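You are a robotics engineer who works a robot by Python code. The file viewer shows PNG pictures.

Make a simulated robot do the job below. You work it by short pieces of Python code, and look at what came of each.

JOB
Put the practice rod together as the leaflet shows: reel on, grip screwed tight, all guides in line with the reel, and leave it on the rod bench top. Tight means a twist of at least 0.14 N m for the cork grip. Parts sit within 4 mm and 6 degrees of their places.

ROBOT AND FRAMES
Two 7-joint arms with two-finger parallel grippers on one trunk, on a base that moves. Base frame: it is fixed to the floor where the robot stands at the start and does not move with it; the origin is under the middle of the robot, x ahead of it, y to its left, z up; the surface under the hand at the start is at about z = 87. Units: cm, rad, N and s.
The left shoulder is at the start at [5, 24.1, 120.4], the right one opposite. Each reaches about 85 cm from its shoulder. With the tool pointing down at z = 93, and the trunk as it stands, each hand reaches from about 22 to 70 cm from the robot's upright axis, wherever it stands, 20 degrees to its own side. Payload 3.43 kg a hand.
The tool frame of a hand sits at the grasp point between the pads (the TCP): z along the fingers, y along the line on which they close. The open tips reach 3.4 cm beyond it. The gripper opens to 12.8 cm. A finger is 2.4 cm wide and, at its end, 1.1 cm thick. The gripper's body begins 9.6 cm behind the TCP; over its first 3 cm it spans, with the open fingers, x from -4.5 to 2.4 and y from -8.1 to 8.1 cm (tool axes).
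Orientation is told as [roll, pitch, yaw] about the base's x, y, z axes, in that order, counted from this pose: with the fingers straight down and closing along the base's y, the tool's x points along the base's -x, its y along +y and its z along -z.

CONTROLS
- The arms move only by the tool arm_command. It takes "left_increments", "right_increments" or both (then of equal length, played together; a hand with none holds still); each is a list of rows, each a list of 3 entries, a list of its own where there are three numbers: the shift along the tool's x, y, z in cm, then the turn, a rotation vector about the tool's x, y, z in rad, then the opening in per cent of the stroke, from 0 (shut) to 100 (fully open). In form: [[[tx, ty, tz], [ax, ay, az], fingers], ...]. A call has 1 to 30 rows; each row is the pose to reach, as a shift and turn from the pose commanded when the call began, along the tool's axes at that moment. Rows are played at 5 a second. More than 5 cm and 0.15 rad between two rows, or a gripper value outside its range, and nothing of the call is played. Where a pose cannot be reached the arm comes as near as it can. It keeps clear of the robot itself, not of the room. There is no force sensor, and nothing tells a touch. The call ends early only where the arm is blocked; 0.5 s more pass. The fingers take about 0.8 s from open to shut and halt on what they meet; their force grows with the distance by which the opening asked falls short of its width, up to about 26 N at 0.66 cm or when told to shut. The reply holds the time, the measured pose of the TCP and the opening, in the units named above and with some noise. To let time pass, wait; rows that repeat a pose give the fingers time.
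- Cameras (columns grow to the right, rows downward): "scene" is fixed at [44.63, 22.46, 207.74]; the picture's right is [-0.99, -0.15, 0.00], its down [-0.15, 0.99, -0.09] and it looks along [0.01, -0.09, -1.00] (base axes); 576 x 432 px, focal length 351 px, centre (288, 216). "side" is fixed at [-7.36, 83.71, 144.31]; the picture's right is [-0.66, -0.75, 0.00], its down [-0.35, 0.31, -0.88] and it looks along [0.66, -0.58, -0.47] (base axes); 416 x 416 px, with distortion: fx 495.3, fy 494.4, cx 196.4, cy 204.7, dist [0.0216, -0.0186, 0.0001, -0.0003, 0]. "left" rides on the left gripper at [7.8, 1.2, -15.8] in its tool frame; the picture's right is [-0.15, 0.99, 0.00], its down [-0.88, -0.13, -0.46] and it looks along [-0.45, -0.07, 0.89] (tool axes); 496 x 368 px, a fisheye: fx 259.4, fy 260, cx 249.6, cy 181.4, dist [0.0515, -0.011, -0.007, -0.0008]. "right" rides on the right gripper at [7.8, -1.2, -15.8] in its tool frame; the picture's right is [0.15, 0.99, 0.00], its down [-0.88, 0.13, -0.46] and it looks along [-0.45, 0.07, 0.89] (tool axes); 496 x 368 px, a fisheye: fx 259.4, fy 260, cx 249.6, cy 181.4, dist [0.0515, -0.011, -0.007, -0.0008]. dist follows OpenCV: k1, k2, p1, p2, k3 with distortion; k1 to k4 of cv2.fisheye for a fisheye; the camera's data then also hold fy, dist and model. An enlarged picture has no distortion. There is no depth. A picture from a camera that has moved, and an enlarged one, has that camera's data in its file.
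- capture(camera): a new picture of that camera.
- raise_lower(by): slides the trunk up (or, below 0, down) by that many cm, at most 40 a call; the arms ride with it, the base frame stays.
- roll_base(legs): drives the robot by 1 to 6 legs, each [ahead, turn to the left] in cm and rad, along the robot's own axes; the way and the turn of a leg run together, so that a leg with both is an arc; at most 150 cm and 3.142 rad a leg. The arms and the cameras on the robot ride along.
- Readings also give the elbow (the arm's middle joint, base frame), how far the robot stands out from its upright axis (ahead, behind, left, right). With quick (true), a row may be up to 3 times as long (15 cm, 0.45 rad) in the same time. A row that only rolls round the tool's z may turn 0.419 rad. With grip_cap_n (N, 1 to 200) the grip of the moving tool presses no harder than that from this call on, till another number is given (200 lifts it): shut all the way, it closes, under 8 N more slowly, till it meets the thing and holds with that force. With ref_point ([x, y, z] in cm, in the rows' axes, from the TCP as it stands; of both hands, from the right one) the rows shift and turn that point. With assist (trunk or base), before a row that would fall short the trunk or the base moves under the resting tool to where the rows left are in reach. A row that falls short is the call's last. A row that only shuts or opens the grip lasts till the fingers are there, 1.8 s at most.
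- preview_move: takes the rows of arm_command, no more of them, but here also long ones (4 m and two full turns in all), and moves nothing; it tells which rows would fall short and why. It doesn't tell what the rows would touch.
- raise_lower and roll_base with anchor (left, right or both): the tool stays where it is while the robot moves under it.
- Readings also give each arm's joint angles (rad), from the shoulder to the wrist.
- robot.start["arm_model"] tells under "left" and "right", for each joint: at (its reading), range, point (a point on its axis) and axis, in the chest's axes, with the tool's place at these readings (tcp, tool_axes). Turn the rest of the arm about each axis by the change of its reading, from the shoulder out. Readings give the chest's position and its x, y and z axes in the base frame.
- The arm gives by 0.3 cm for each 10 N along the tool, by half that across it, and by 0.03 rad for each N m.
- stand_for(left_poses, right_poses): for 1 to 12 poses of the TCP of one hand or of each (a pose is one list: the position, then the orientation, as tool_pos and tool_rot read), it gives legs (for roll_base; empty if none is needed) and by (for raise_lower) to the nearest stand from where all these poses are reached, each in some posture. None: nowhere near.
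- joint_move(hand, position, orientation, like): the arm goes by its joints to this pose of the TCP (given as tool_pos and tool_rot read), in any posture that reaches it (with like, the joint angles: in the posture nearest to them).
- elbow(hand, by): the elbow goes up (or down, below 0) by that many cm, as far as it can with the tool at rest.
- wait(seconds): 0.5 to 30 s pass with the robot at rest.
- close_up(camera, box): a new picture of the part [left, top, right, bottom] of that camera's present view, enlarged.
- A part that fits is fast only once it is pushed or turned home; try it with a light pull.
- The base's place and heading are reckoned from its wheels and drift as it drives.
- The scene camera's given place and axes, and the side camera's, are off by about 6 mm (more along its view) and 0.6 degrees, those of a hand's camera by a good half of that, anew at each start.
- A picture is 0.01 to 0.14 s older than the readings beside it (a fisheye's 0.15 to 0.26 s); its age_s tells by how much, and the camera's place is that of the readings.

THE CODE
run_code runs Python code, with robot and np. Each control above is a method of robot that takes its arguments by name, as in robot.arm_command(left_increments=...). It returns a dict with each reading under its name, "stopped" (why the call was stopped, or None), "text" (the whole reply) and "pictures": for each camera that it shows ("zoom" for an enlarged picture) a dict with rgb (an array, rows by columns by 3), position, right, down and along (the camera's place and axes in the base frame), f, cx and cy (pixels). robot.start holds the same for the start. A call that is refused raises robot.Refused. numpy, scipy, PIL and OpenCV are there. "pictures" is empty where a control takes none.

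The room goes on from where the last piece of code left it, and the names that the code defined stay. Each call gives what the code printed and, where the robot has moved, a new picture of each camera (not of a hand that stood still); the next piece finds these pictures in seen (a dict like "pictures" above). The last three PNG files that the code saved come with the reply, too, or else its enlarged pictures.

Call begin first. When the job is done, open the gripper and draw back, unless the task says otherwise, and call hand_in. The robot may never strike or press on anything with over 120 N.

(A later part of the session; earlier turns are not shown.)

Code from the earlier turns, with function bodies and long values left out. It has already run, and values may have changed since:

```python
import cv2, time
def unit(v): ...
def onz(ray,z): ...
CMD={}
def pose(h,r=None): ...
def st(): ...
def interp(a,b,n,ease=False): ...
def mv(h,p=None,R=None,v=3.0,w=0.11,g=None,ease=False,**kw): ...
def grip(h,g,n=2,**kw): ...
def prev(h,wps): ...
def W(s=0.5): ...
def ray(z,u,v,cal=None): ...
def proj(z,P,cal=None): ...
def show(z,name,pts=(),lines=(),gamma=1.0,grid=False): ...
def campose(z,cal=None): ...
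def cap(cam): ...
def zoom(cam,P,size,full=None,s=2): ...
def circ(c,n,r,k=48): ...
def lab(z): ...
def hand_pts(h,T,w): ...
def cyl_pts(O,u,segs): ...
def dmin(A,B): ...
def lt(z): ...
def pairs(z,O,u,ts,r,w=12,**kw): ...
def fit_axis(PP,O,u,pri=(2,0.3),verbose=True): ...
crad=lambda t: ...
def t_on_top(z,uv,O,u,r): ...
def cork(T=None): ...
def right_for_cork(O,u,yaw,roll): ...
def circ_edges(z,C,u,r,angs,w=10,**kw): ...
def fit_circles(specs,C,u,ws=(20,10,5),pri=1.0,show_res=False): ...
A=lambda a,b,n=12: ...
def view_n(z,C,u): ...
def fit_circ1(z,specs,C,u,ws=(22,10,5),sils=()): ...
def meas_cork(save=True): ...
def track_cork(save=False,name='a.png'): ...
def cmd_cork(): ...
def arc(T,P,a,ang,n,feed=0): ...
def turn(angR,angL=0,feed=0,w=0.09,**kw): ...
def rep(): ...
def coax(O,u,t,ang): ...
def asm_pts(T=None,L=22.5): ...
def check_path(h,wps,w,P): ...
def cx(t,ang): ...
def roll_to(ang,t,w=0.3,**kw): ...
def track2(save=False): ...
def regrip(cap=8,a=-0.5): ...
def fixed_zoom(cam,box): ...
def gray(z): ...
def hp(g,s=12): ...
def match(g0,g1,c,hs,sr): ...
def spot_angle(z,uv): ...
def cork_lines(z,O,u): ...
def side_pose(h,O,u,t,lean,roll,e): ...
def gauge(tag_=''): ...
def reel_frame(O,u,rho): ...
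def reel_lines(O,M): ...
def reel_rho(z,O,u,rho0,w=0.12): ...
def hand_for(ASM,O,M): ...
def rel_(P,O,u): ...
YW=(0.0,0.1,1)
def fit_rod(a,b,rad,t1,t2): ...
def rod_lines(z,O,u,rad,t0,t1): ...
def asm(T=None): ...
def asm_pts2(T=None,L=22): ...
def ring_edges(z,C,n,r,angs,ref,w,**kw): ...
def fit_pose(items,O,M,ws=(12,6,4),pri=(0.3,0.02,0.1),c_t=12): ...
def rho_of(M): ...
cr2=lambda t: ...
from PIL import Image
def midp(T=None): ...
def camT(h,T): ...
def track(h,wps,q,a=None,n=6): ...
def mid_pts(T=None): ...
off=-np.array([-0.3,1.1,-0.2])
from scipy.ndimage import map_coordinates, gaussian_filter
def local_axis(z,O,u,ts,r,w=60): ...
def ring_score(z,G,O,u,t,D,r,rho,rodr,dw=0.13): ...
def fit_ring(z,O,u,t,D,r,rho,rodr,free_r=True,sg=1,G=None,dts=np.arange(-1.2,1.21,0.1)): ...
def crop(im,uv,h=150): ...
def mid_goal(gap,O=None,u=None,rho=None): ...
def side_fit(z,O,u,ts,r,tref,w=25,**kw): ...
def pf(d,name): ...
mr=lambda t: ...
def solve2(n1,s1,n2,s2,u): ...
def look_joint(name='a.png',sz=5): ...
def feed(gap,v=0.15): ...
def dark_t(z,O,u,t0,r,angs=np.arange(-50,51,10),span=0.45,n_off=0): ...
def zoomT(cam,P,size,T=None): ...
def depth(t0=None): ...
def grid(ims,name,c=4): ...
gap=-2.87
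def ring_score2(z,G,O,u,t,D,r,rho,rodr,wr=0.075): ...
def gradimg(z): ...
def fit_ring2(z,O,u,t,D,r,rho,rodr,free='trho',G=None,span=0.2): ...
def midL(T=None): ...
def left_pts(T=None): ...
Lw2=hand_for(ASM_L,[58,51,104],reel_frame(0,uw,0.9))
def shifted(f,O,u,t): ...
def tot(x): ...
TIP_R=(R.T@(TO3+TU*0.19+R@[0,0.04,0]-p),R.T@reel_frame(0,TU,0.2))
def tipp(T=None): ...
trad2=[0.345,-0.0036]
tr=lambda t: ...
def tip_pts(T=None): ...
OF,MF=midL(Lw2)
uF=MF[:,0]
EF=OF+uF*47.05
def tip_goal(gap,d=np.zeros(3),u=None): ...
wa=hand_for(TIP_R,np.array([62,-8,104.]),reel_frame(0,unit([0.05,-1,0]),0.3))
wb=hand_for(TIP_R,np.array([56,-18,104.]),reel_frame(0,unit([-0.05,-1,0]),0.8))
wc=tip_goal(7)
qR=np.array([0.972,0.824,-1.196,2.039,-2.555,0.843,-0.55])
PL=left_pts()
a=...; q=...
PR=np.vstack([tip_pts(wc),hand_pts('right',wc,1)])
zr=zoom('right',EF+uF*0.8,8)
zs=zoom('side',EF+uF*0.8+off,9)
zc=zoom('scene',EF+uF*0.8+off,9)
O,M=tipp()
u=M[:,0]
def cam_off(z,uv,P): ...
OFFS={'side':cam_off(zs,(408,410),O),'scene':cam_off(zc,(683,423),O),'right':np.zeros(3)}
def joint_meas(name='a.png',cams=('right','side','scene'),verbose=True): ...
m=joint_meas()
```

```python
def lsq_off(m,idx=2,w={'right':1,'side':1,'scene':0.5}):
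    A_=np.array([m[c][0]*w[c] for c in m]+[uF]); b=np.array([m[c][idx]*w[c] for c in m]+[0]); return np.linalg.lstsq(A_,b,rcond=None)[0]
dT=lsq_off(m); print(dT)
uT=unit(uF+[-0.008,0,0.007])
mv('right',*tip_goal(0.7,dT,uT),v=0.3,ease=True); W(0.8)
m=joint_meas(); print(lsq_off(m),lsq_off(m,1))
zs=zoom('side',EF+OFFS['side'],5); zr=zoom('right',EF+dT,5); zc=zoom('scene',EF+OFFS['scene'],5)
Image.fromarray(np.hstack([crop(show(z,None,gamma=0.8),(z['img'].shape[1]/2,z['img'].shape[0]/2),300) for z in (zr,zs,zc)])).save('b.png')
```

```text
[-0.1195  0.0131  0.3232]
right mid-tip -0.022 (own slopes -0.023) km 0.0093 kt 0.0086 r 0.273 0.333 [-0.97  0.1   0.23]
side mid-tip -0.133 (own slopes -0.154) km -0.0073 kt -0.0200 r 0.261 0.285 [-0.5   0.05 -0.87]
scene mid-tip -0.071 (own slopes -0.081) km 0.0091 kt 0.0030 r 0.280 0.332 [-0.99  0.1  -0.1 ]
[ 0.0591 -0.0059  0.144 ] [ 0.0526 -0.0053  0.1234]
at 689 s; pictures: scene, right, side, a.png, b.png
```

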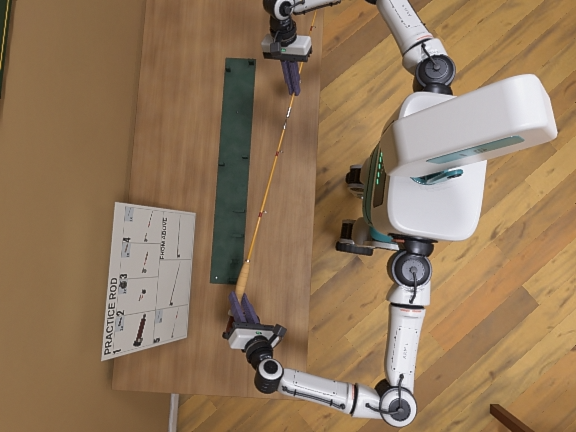

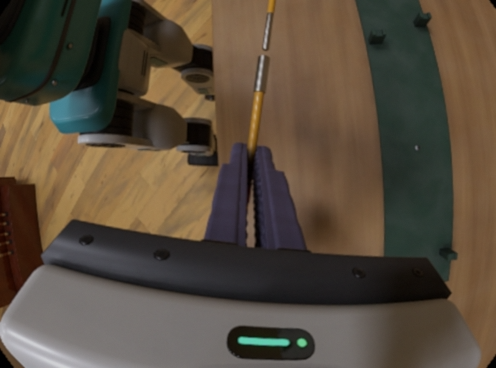

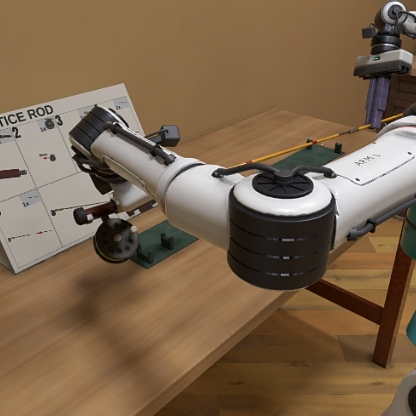

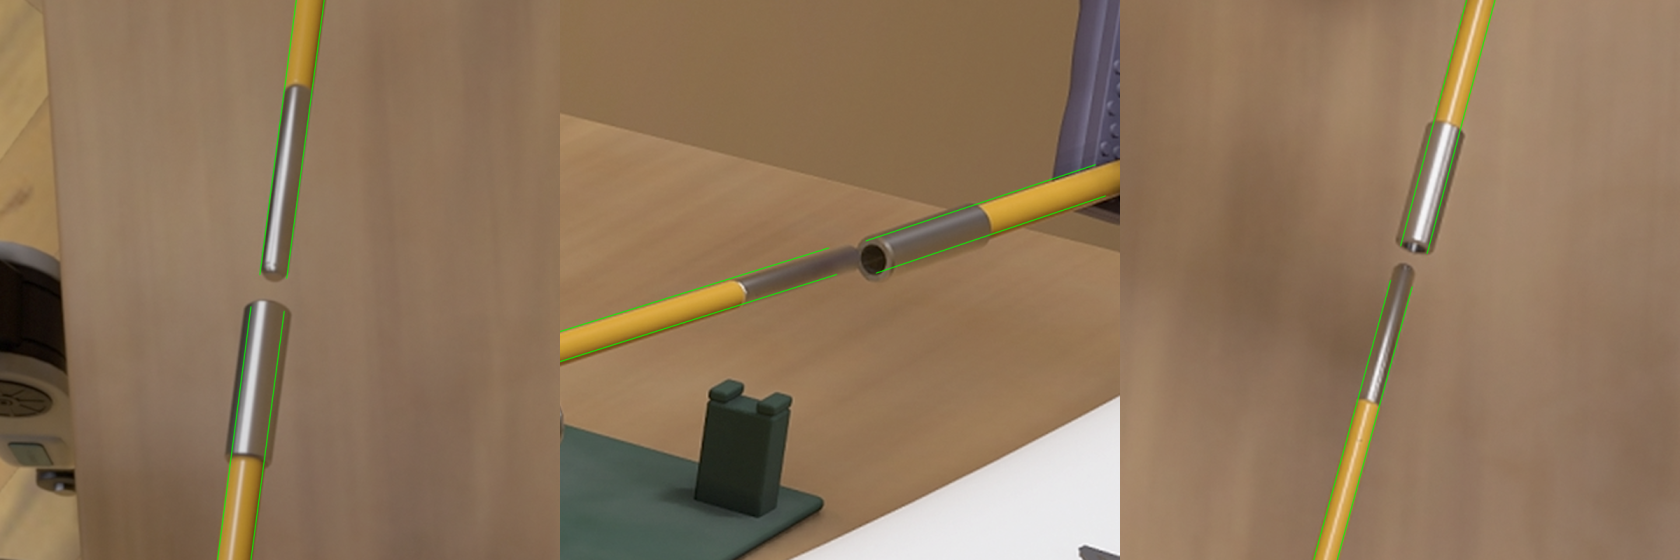

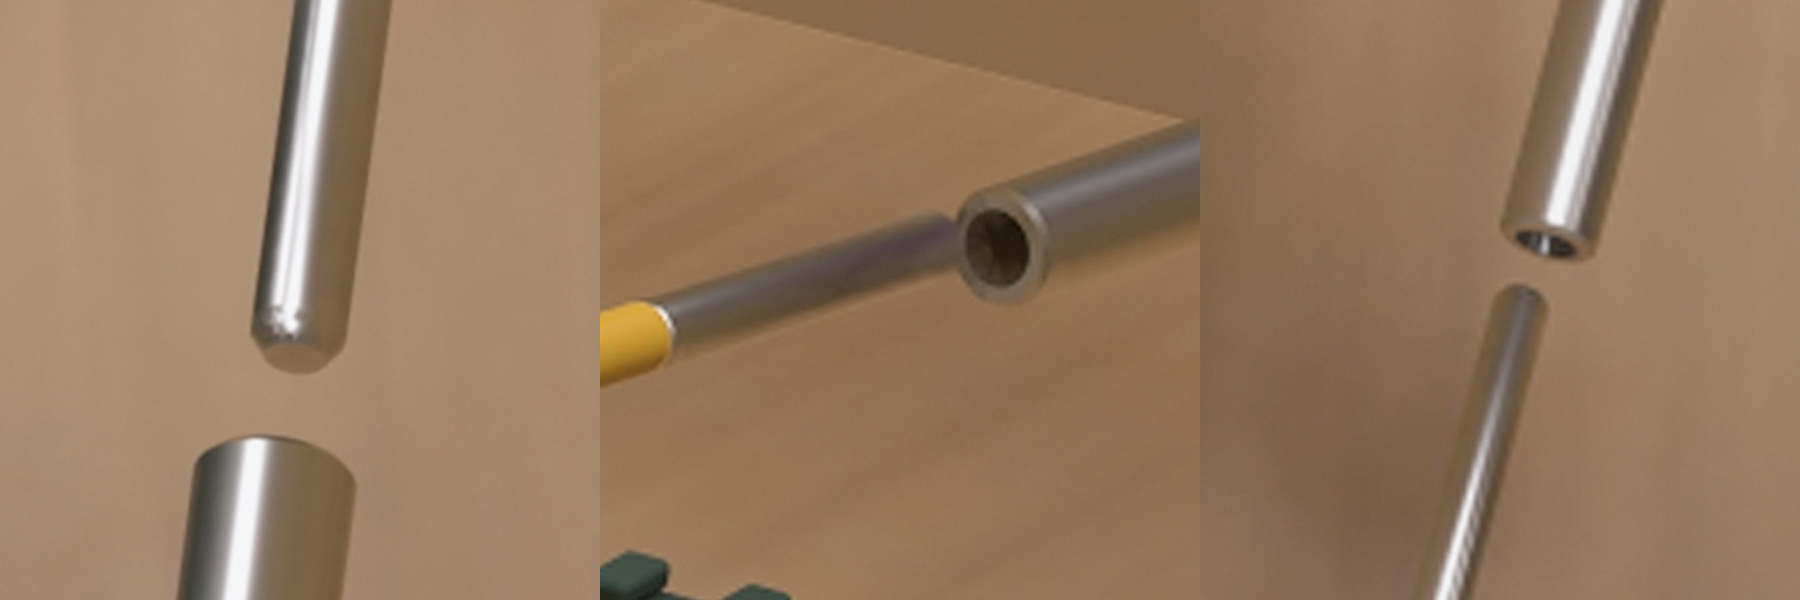

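```python
def joint_pics(name='b.png'):
    zs=zoom('side',EF+OFFS['side'],5); zr=zoom('right',EF+dT,5); zc=zoom('scene',EF+OFFS['scene'],5)
    im=np.hstack([crop(show(z,None,gamma=0.8),(z['img'].shape[1]/2,z['img'].shape[0]/2),300) for z in (zr,zs,zc)])
    if name: Image.fromarray(im).save(name)
    return im
dT=dT+(lsq_off(m)+lsq_off(m,1))/2
mv('right',*tip_goal(0.5,dT,uT),v=0.1); W(0.8)
m=joint_meas(None); print(lsq_off(m),lsq_off(m,1)); joint_pics()
```

```text
right mid-tip 0.006 (own slopes 0.006) km 0.0096 kt 0.0093 r 0.273 0.333 [-0.97  0.1   0.23]
side mid-tip 0.088 (own slopes 0.076) km -0.0067 kt -0.0148 r 0.262 0.284 [-0.5   0.05 -0.87]
scene mid-tip 0.017 (own slopes 0.007) km 0.0095 kt 0.0030 r 0.280 0.332 [-0.99  0.1  -0.1 ]
[-0.0189  0.0019 -0.0746] [-0.0232  0.0023 -0.0868]
at 691 s; pictures: scene, side, b.png
```

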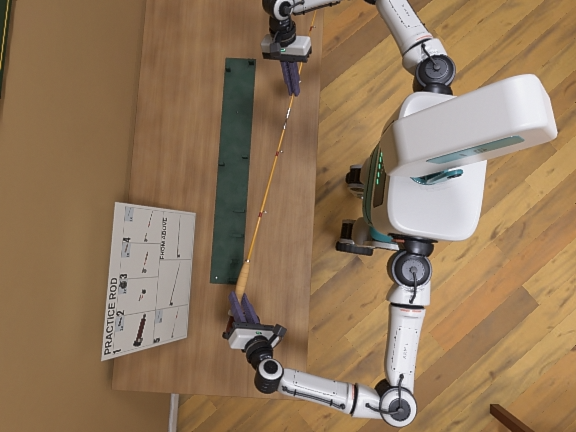

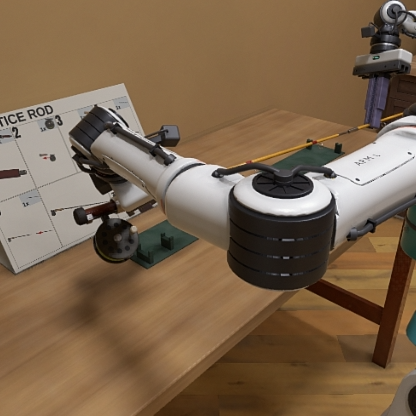

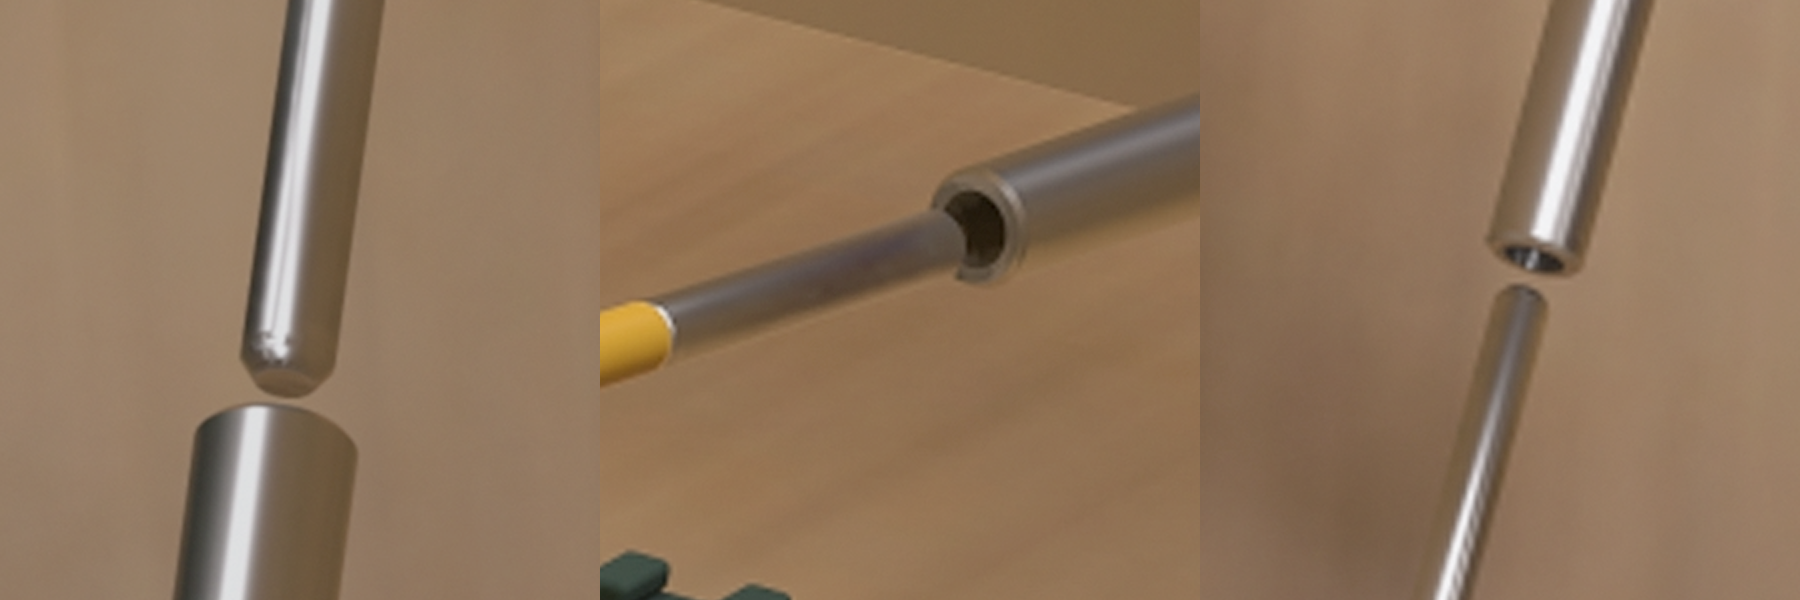

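```python
dT=dT+lsq_off(m)*0.55
mv('right',*tip_goal(0.3,dT,uT),v=0.1); W(0.8)
m=joint_meas(None); print(lsq_off(m),lsq_off(m,1)); i0=joint_pics(None)
ok=np.linalg.norm(lsq_off(m))<0.09
if ok:
    mv('right',*tip_goal(-0.1,dT,uT),v=0.08,log=False); W(0.8)
    m=joint_meas(None); i1=joint_pics(None); i0=np.vstack([i0,i1])
Image.fromarray(i0).save('b.png')
```

```text
right mid-tip 0.009 (own slopes 0.009) km 0.0087 kt 0.0088 r 0.273 0.333 [-0.97  0.1   0.23]
side mid-tip 0.037 (own slopes 0.016) km -0.0082 kt -0.0231 r 0.262 0.285 [-0.5   0.05 -0.87]
scene mid-tip 0.019 (own slopes 0.010) km 0.0091 kt 0.0027 r 0.279 0.332 [-0.99  0.1  -0.1 ]
[-0.0117  0.0012 -0.0117] [-0.0168  0.0017 -0.0326]
right mid-tip 0.033 (own slopes 0.030) km 0.0102 kt 0.0083 r 0.273 0.332 [-0.97  0.1   0.23]
side mid-tip 0.040 (own slopes 0.024) km -0.0072 kt -0.0213 r 0.263 0.283 [-0.5   0.05 -0.87]
scene mid-tip 0.027 (own slopes 0.021) km 0.0087 kt 0.0033 r 0.280 0.332 [-0.99  0.1  -0.1 ]
at 695 s; pictures: scene, right, side, b.png
```

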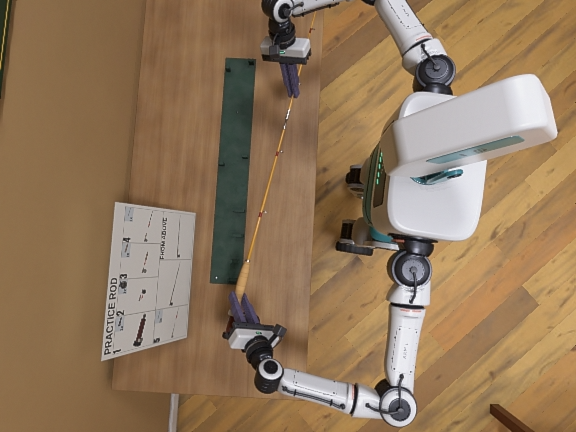

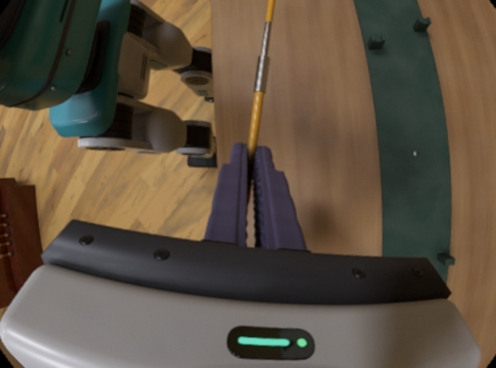

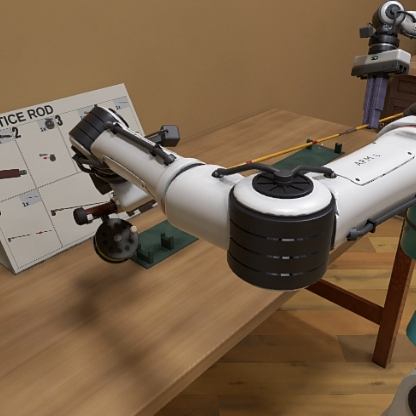

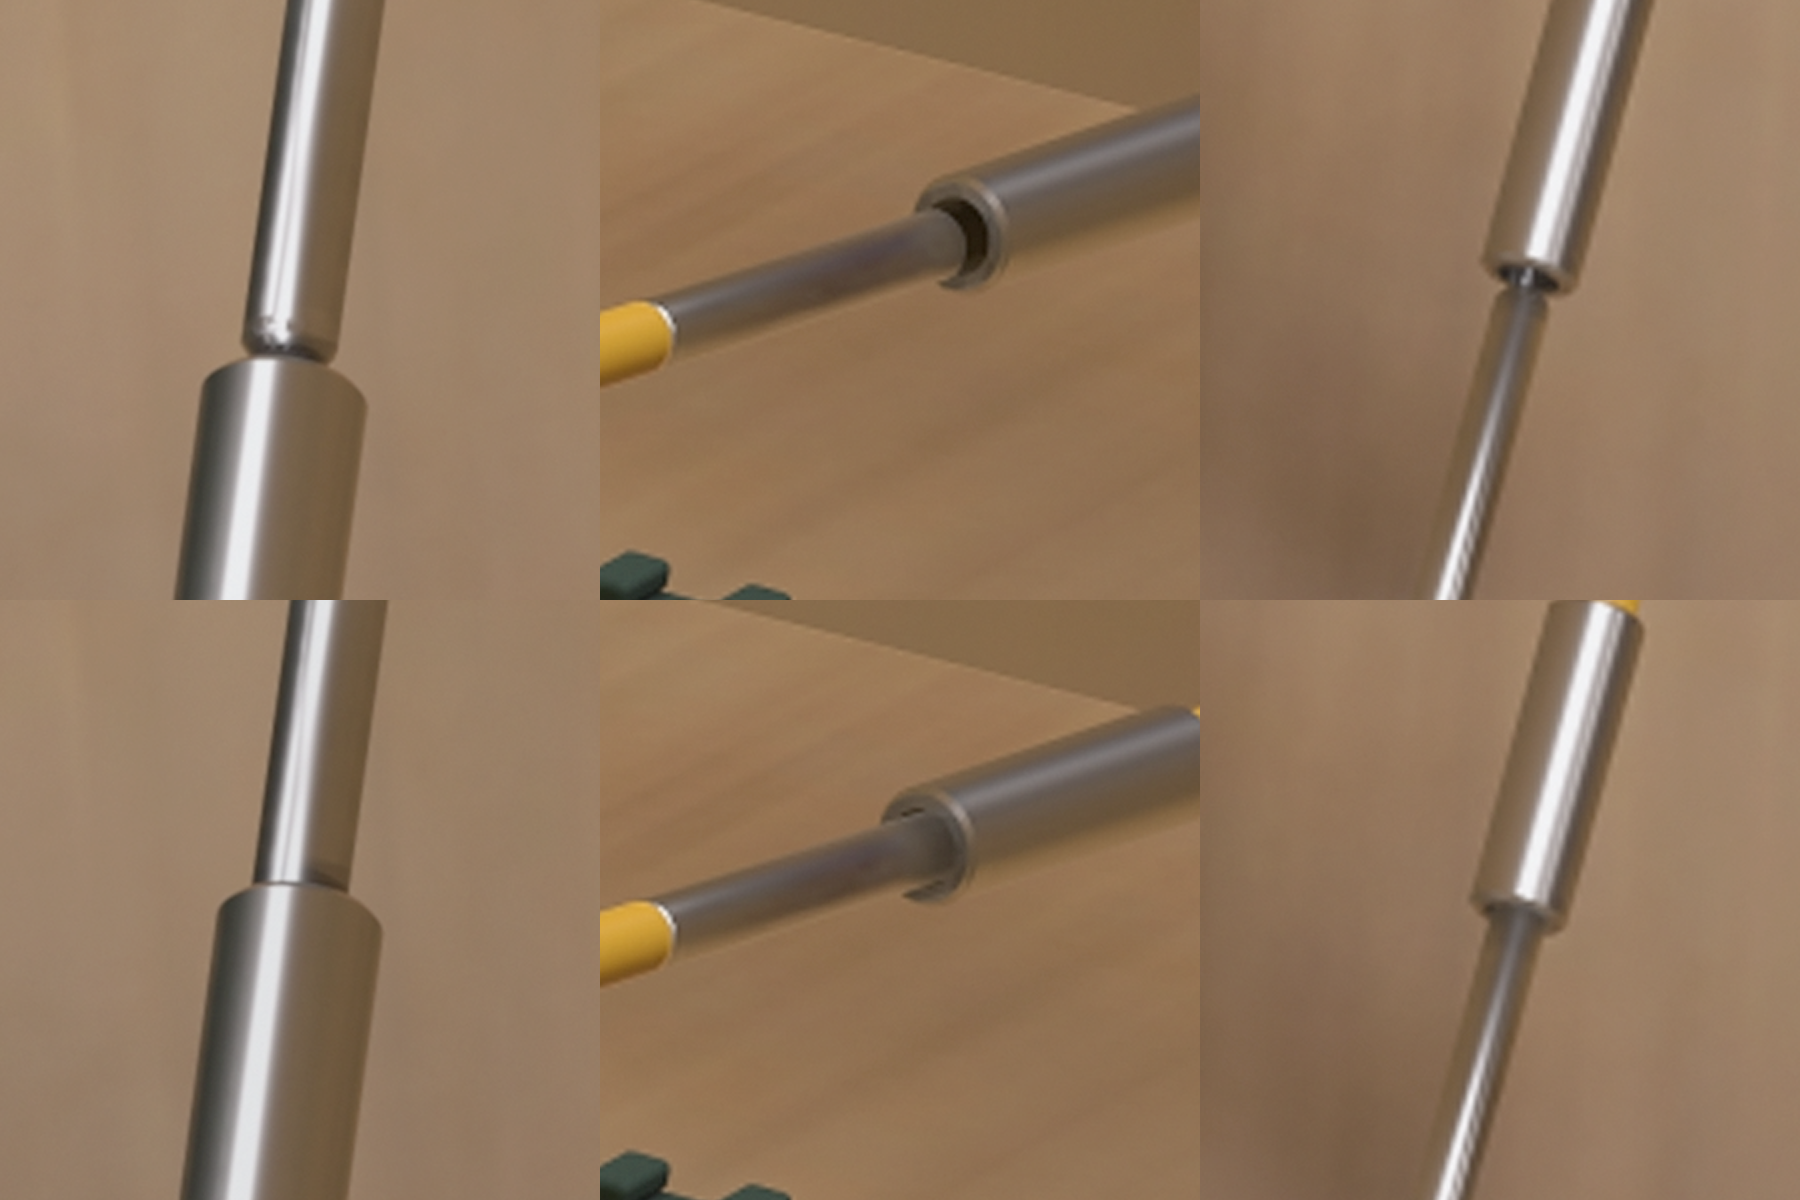

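```python
def bare(t0):
    O,M=tipp(); u=M[:,0]
    zr=zoom('right',O-u*1.0,7); zr['T']=camT('right',CMD['right'])
    o,_=campose(zr); v=o-O; v=unit(v-u*(v@u)); n=np.cross(u,v); B=gaussian_filter(lab(zr)[...,2].astype(float),1.2)
    ts=-t0+np.arange(-0.7,0.7,0.005); pr=0
    for a in np.radians(np.arange(-30,31,10)):
        uv=proj(zr,O+np.outer(ts,u)+0.28*(np.cos(a)*v+np.sin(a)*n)); pr=pr+map_coordinates(B,[uv[:,1],uv[:,0]],order=1,mode='nearest')
    g=np.gradient(gaussian_filter(pr,3)); t=ts[np.argmin(g)]
    pr_,_=pose('right'); pl,_=pose('left')
    im=crop(show(zr,None,lines=[circ(O+u*t,u,0.28)],gamma=0.8),proj(zr,O-u*1.3),300)
    print('gap cmd %.2f bare %.3f bare-gap %.3f | right lag %.2f left give %.2f'%(gap,-t,-t-gap,(pr_-CMD['right'][0])@uF,-(pl-CMD['left'][0])@uF))
    return -t,cv2.resize(im,(400,400),interpolation=cv2.INTER_AREA)
def feed2(g,v=0.15):
    global gap
    gap=g; mv('right',*tip_goal(g,dT,uT),v=v,log=False); W(0.6)
gap=-0.1; b,im=bare(3.2); ims=[im]; d0=b-gap
for k in range(9):
    stp=0.4 if gap>-1.9 else 0.25
    feed2(gap-stp); b,im=bare(b-stp*0.7); ims.append(im)
    if b-gap-d0>0.15: break
grid(ims,'a.png')
```

```text
gap cmd -0.10 bare 3.160 bare-gap 3.260 | right lag -0.05 left give -0.02
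gap cmd -0.50 bare 2.825 bare-gap 3.325 | right lag 0.07 left give -0.02
gap cmd -0.90 bare 2.445 bare-gap 3.345 | right lag 0.13 left give -0.02
gap cmd -1.30 bare 1.975 bare-gap 3.275 | right lag -0.04 left give -0.02
gap cmd -1.70 bare 1.530 bare-gap 3.230 | right lag -0.05 left give -0.02
gap cmd -2.10 bare 1.150 bare-gap 3.250 | right lag -0.11 left give -0.02
gap cmd -2.35 bare 0.905 bare-gap 3.255 | right lag -0.02 left give -0.02
gap cmd -2.60 bare 0.615 bare-gap 3.215 | right lag -0.15 left give -0.02
gap cmd -2.85 bare 0.445 bare-gap 3.295 | right lag -0.07 left give -0.00
gap cmd -3.10 bare 0.495 bare-gap 3.595 | right lag 0.07 left give 0.03
at 708 s; pictures: scene, right, side, a.png
```

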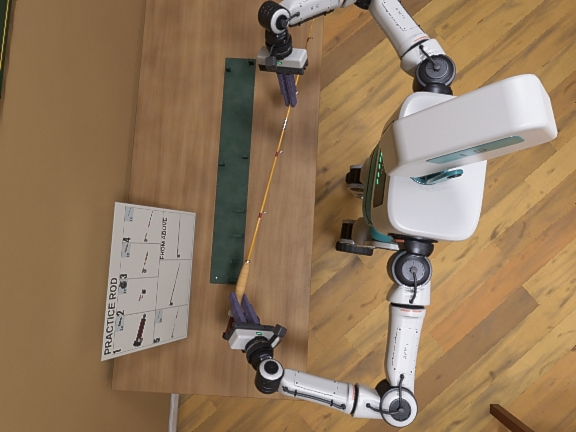

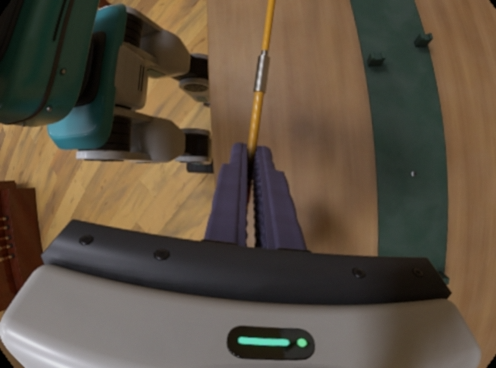

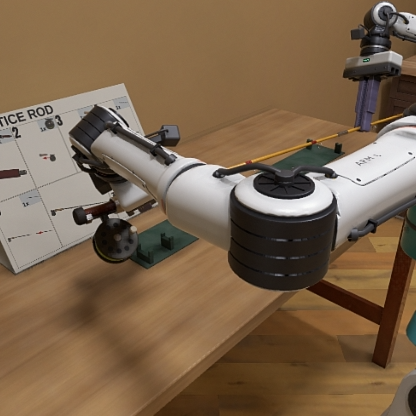

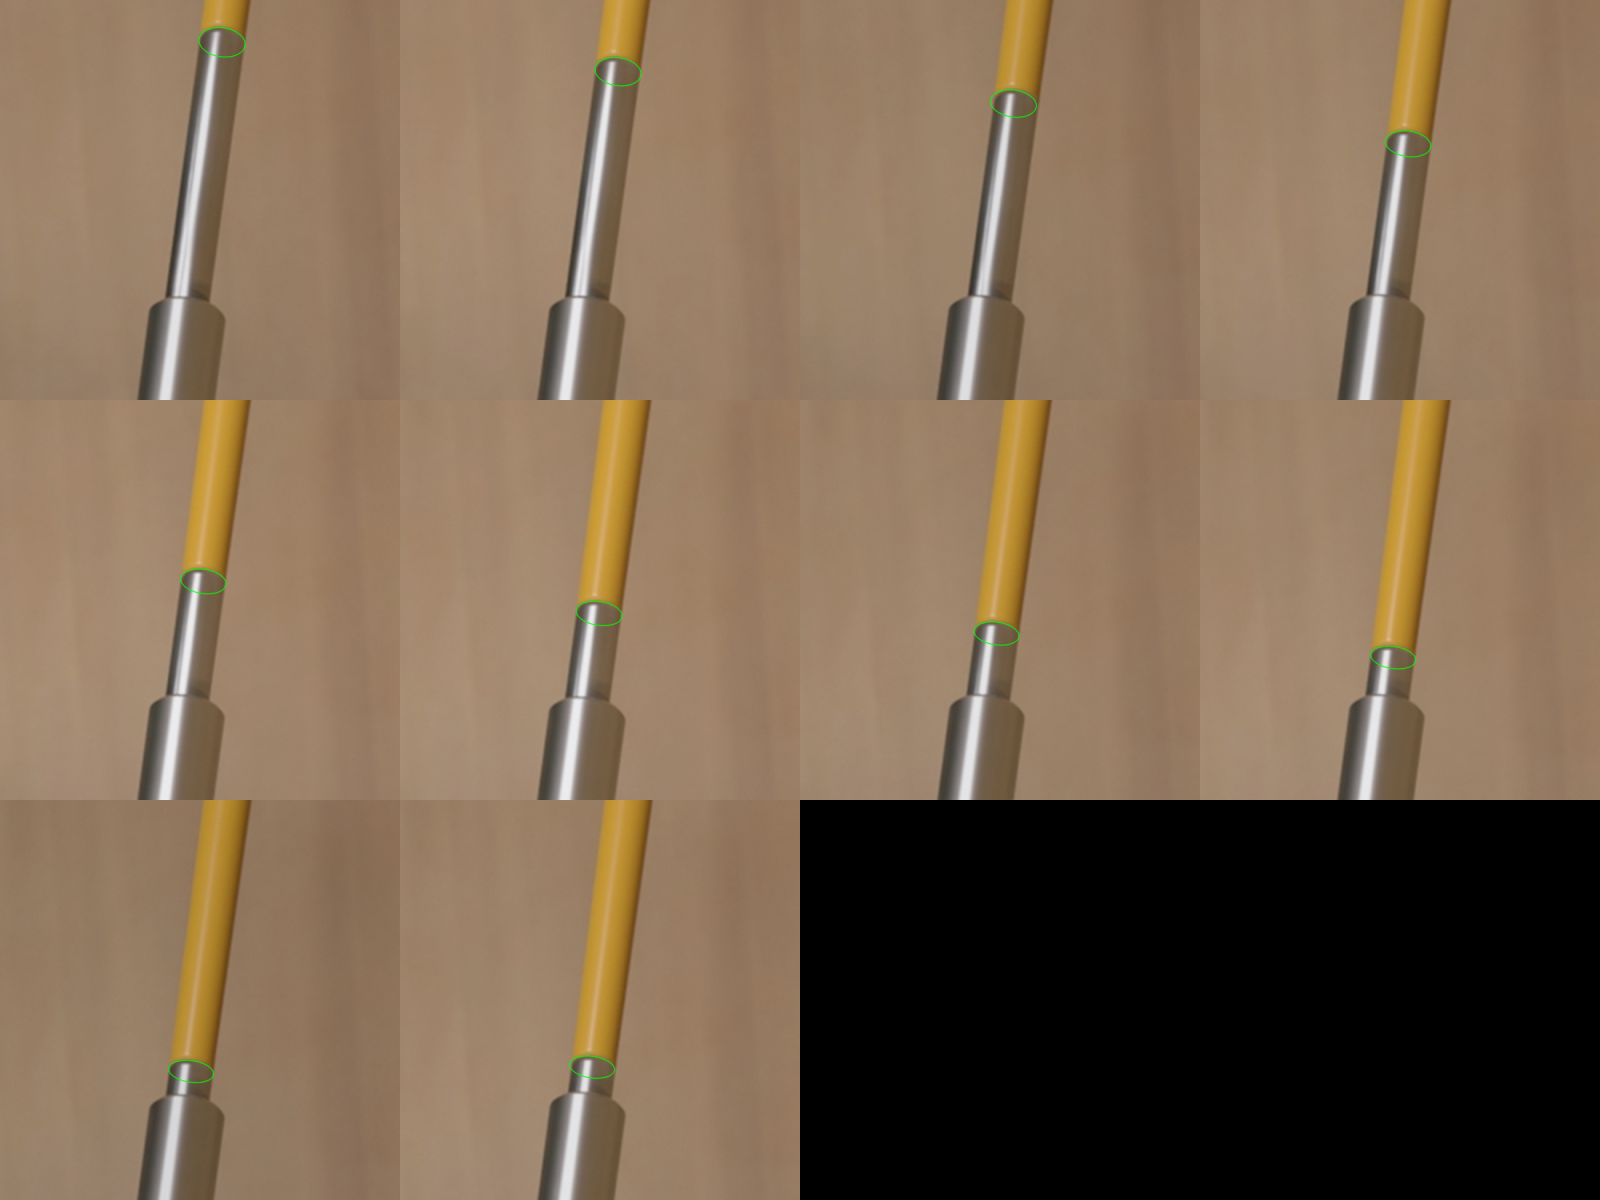

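```python
ims=[]
for g_ in (-3.25,-2.82,-2.67,-2.52,-2.82):
    feed2(g_,v=0.1); b,im=bare(0.45); ims.append(im)
grid(ims,'a.png',5); joint_pics()
```

```text
gap cmd -3.25 bare 0.425 bare-gap 3.675 | right lag 0.20 left give 0.18
gap cmd -2.82 bare 0.420 bare-gap 3.240 | right lag -0.00 left give -0.16
gap cmd -2.67 bare 0.415 bare-gap 3.085 | right lag -0.01 left give -0.25
gap cmd -2.52 bare 0.405 bare-gap 2.925 | right lag -0.19 left give -0.29
gap cmd -2.82 bare 0.415 bare-gap 3.235 | right lag -0.10 left give 0.06
at 715 s; pictures: scene, side, a.png, b.png
```

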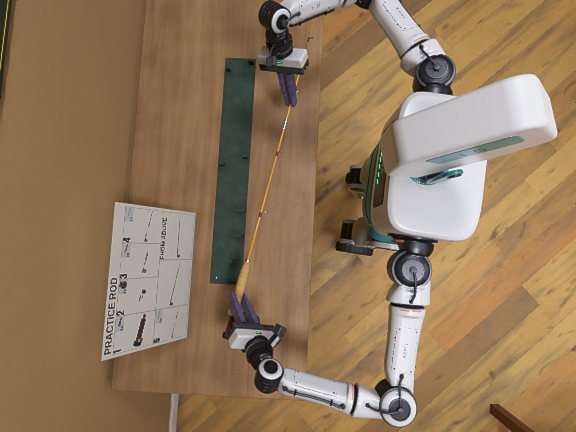

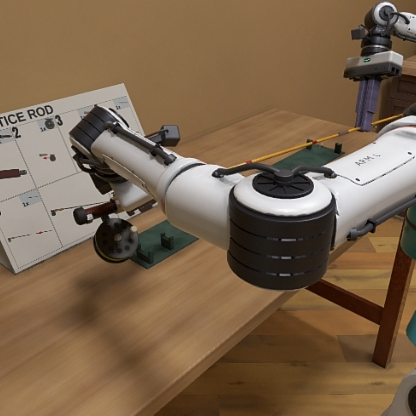

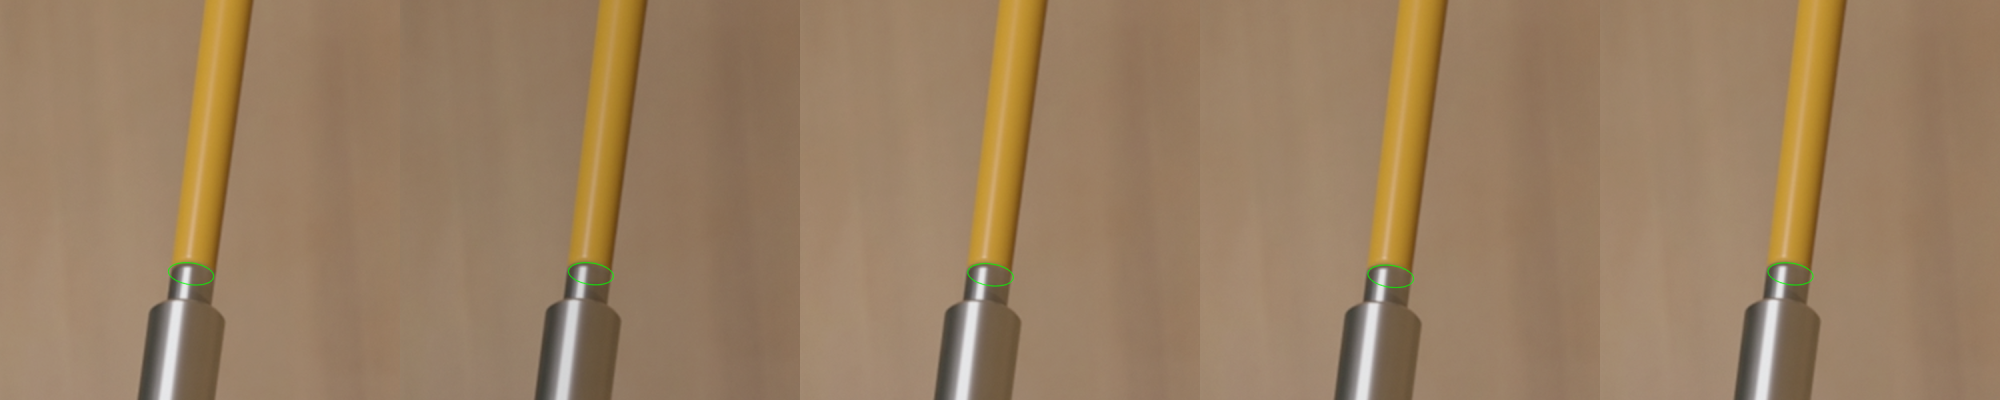

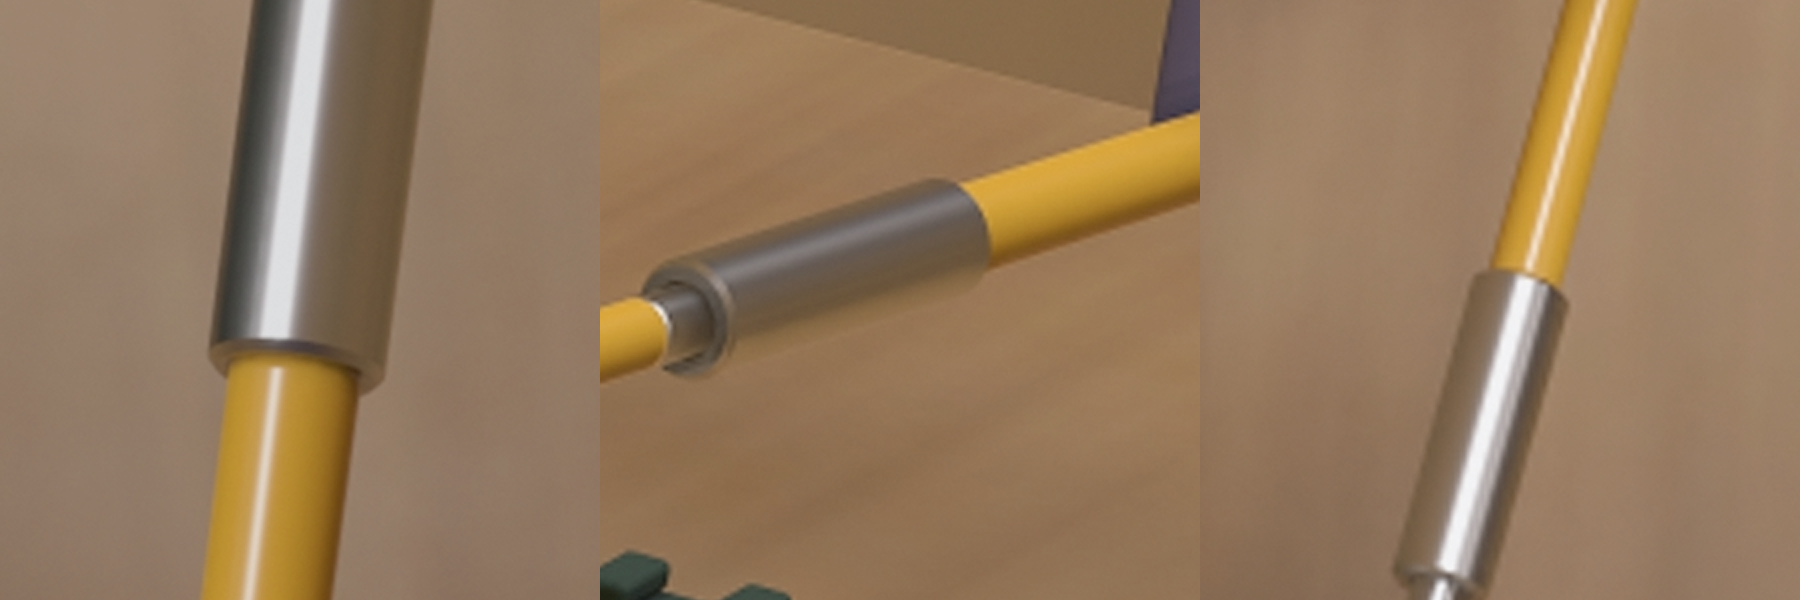

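```python
Ot,Mt=tipp(); ut=Mt[:,0]
grip('right',0,n=3,grip_cap_n=3,log=False); grip('right',0,n=3,grip_cap_n=1,log=False)
grip('right',22,n=4,grip_cap_n=200,log=False); W(0.5)
zA=zoom('right',Ot+ut*5,16); show(zA,'a.png',lines=rod_lines(zA,Ot,ut,trad2,3,16),gamma=0.8)
p,R=CMD['right']; mv('right',p-R[:,2]*7,v=1.2,ease=True); W(0.5); st()
zB=zoom('right',Ot+ut*6,26); show(zB,'b.png',lines=rod_lines(zB,Ot,ut,trad2,3,25),gamma=0.8)
```

```text
left [ 55.85  41.61 105.72] [-0.708  0.392  1.147] w 2.55 err [ 0.0905  0.027  -0.0486] rot [-0.0009  0.0004 -0.0045] 
    q [ 1.45   1.656 -1.464  1.759  2.18  -1.002  1.215] elb [ 14.42  55.23 122.71]
right [ 52.58 -24.   112.65] [-0.326  0.374 -1.81 ] w 2.84 err [ 0.0243  0.0319 -0.0002] rot [ 0.0018 -0.0005 -0.0016] 
    q [ 1.456  0.934 -1.052  1.592 -1.119  1.894 -0.579] elb [ 34.77 -47.98 121.11]
t 720.8 chest [10.18, -0.04, 122.43]
at 721 s; pictures: scene, right, side, a.png, b.png
```

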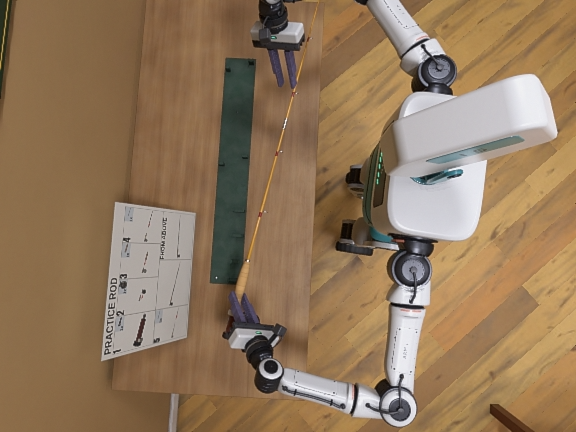

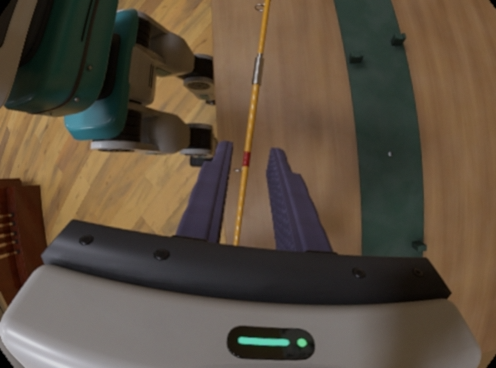

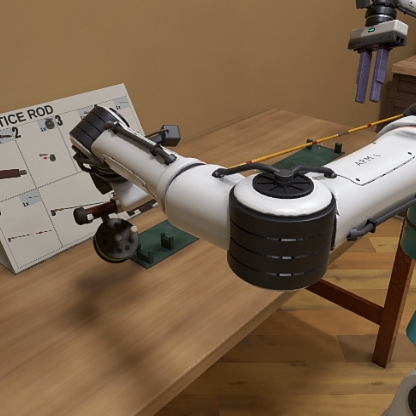

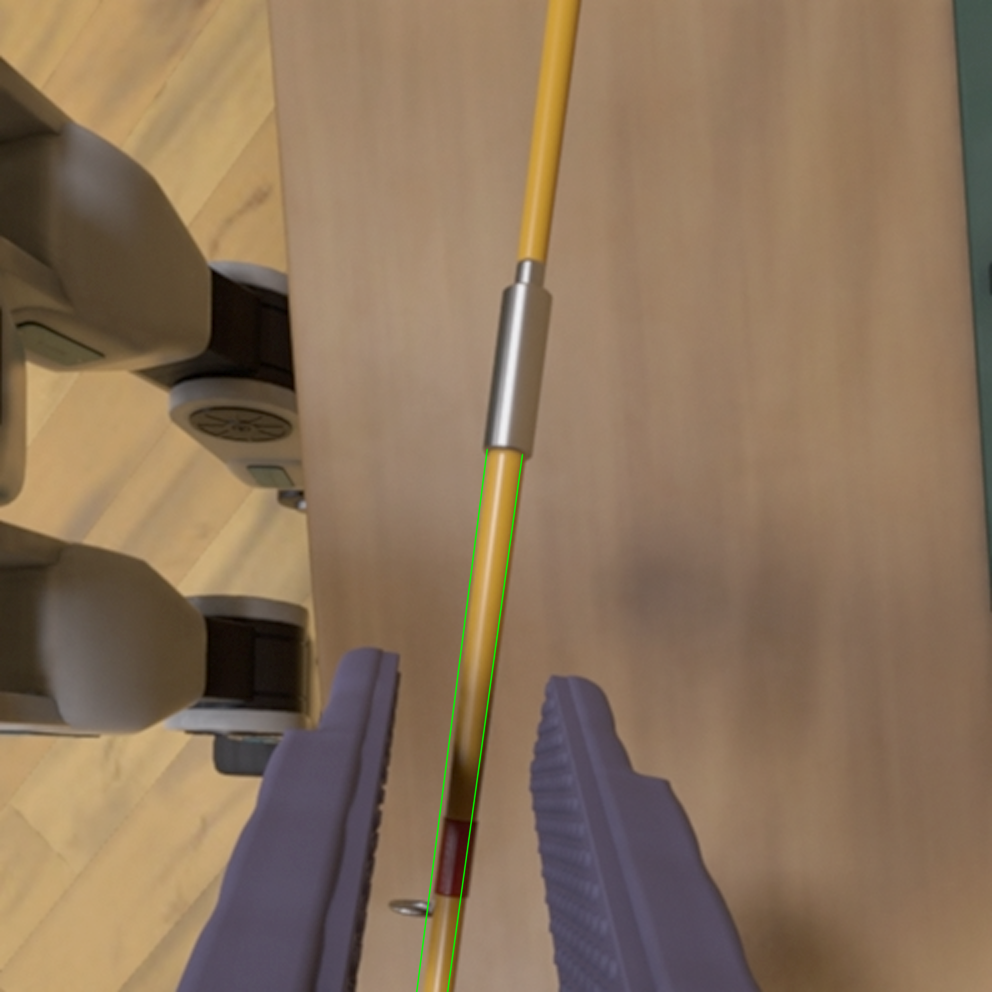

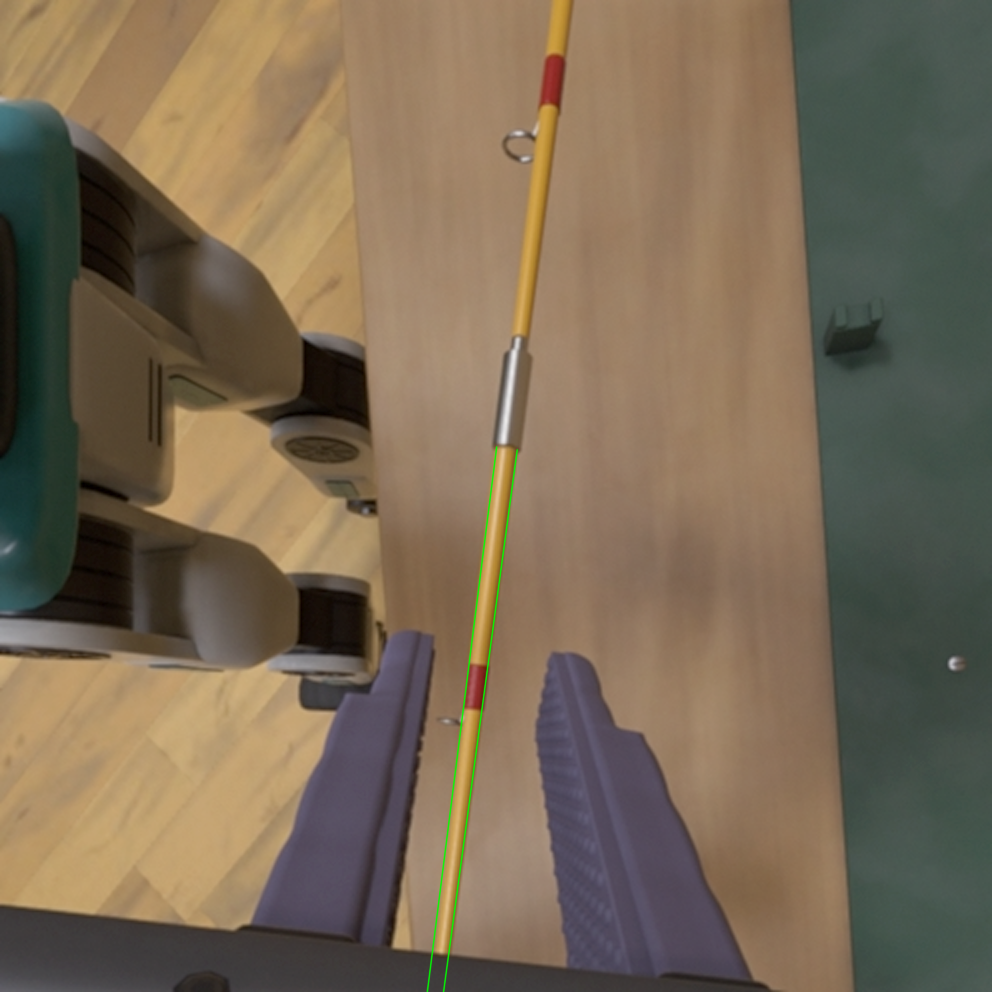

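```python
qR=np.array([1.456,0.934,-1.052,1.592,-1.119,1.894,-0.579])
V=[side_pose('right',Ot,ut,14.5,0.5,0.42,-4.5),side_pose('right',Ot,ut,14.5,0.5,-0.3,-4.5)]
r=prev('right',V); assert 'every row' in r['text']
ZV=[]
for b in V:
    mv('right',*b,v=1.5,w=0.07,ease=True); W(0.7)
    ZV.append(dict(g=zoom('right',Ot+ut*11.5,6),w=zoom('right',Ot+ut*6,16)))
PP=[]; loc=[]
for i,d in enumerate(ZV):
    for k,ts in (('g',np.r_[np.arange(8.4,9.7,0.15),np.arange(12.7,14.2,0.15)]),('w',np.r_[np.arange(3.5,9.5,0.3)])):
        z=d[k]; O2,u2,_=local_axis(z,Ot,ut,ts,tr); f=side_fit(z,O2,u2,ts,tr,np.mean(ts),w=10,wt=YW); loc.append((i,k,z,f)); PP+=pairs(z,f['O'],f['u'],ts,tr,8,wt=YW)
Ot2,ut2=fit_axis(PP,Ot,ut,pri=(0.3,0.003)); ims=[]
for i,k,z,f in loc:
    if k!='g': continue
    Ox=shifted(f,Ot2,ut2,11.9); g=fit_ring2(z,Ox,ut2,11.9,1.12,0.48,0.905,0.3,free='' if i==0 else 'RD'); print(i,{a:round(float(b),3) for a,b in g.items() if a!='P'})
    Pm=ring_score2(z,gradimg(z),Ox,ut2,g['t'],1.12,0.48,0.905,0.3)[1]
    ims.append(crop(show(z,None,lines=[Pm]+rod_lines(z,Ox,ut2,trad2,8,16),gamma=0.8),proj(z,Pm.mean(0)),250))
grid(ims,'a.png',2)
f=cap('scene')
for nm,uv in (('front right',(324,3)),('front left',(305,400)),('back left',(112,390)),('back',(146,0)),('mat FR',(256,59)),('mat FL',(243,284))):
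    print(nm,np.round(onz(ray(f,*uv),87)-off*[1,1,0],1))
st()
```

```text
every row is in reach
axis fit n 78 med res 0.0032 [ 51.373  -11.7823 104.2393] [-0.1058 -0.9944 -0.0002]
0 {'t': 12.005, 'rho': 0.925, 'r': 0.48, 'D': 1.12, 'sc': 1.579}
1 {'t': 11.889, 'rho': 0.893, 'r': 0.506, 'D': 1.115, 'sc': 2.542}
front right [ 44.3 -65.9  87. ]
front left [31.4 72.5 87. ]
back left [95.  78.7 87. ]
back [108.7 -57.6  87. ]
mat FR [ 65.5 -41.2  87. ]
mat FL [57.6 38.2 87. ]
left [ 55.85  41.61 105.72] [-0.708  0.392  1.147] w 2.55 err [ 0.0905  0.027  -0.0486] rot [-0.0009  0.0004 -0.0045] 
    q [ 1.45   1.656 -1.464  1.759  2.18  -1.002  1.215] elb [ 14.42  55.23 122.71]
right [ 47.37 -29.66 111.3 ] [ 0.339  0.469 -1.524] w 2.84 err [0.0576 0.0061 0.06  ] rot [ 0.002  -0.0014 -0.0007] 
    q [ 1.222  1.632 -0.913  2.213 -1.171  1.267 -0.934] elb [ 15.22 -55.02 123.81]
t 728.0 chest [10.18, -0.04, 122.43]
at 728 s; pictures: scene, right, side, a.png
```

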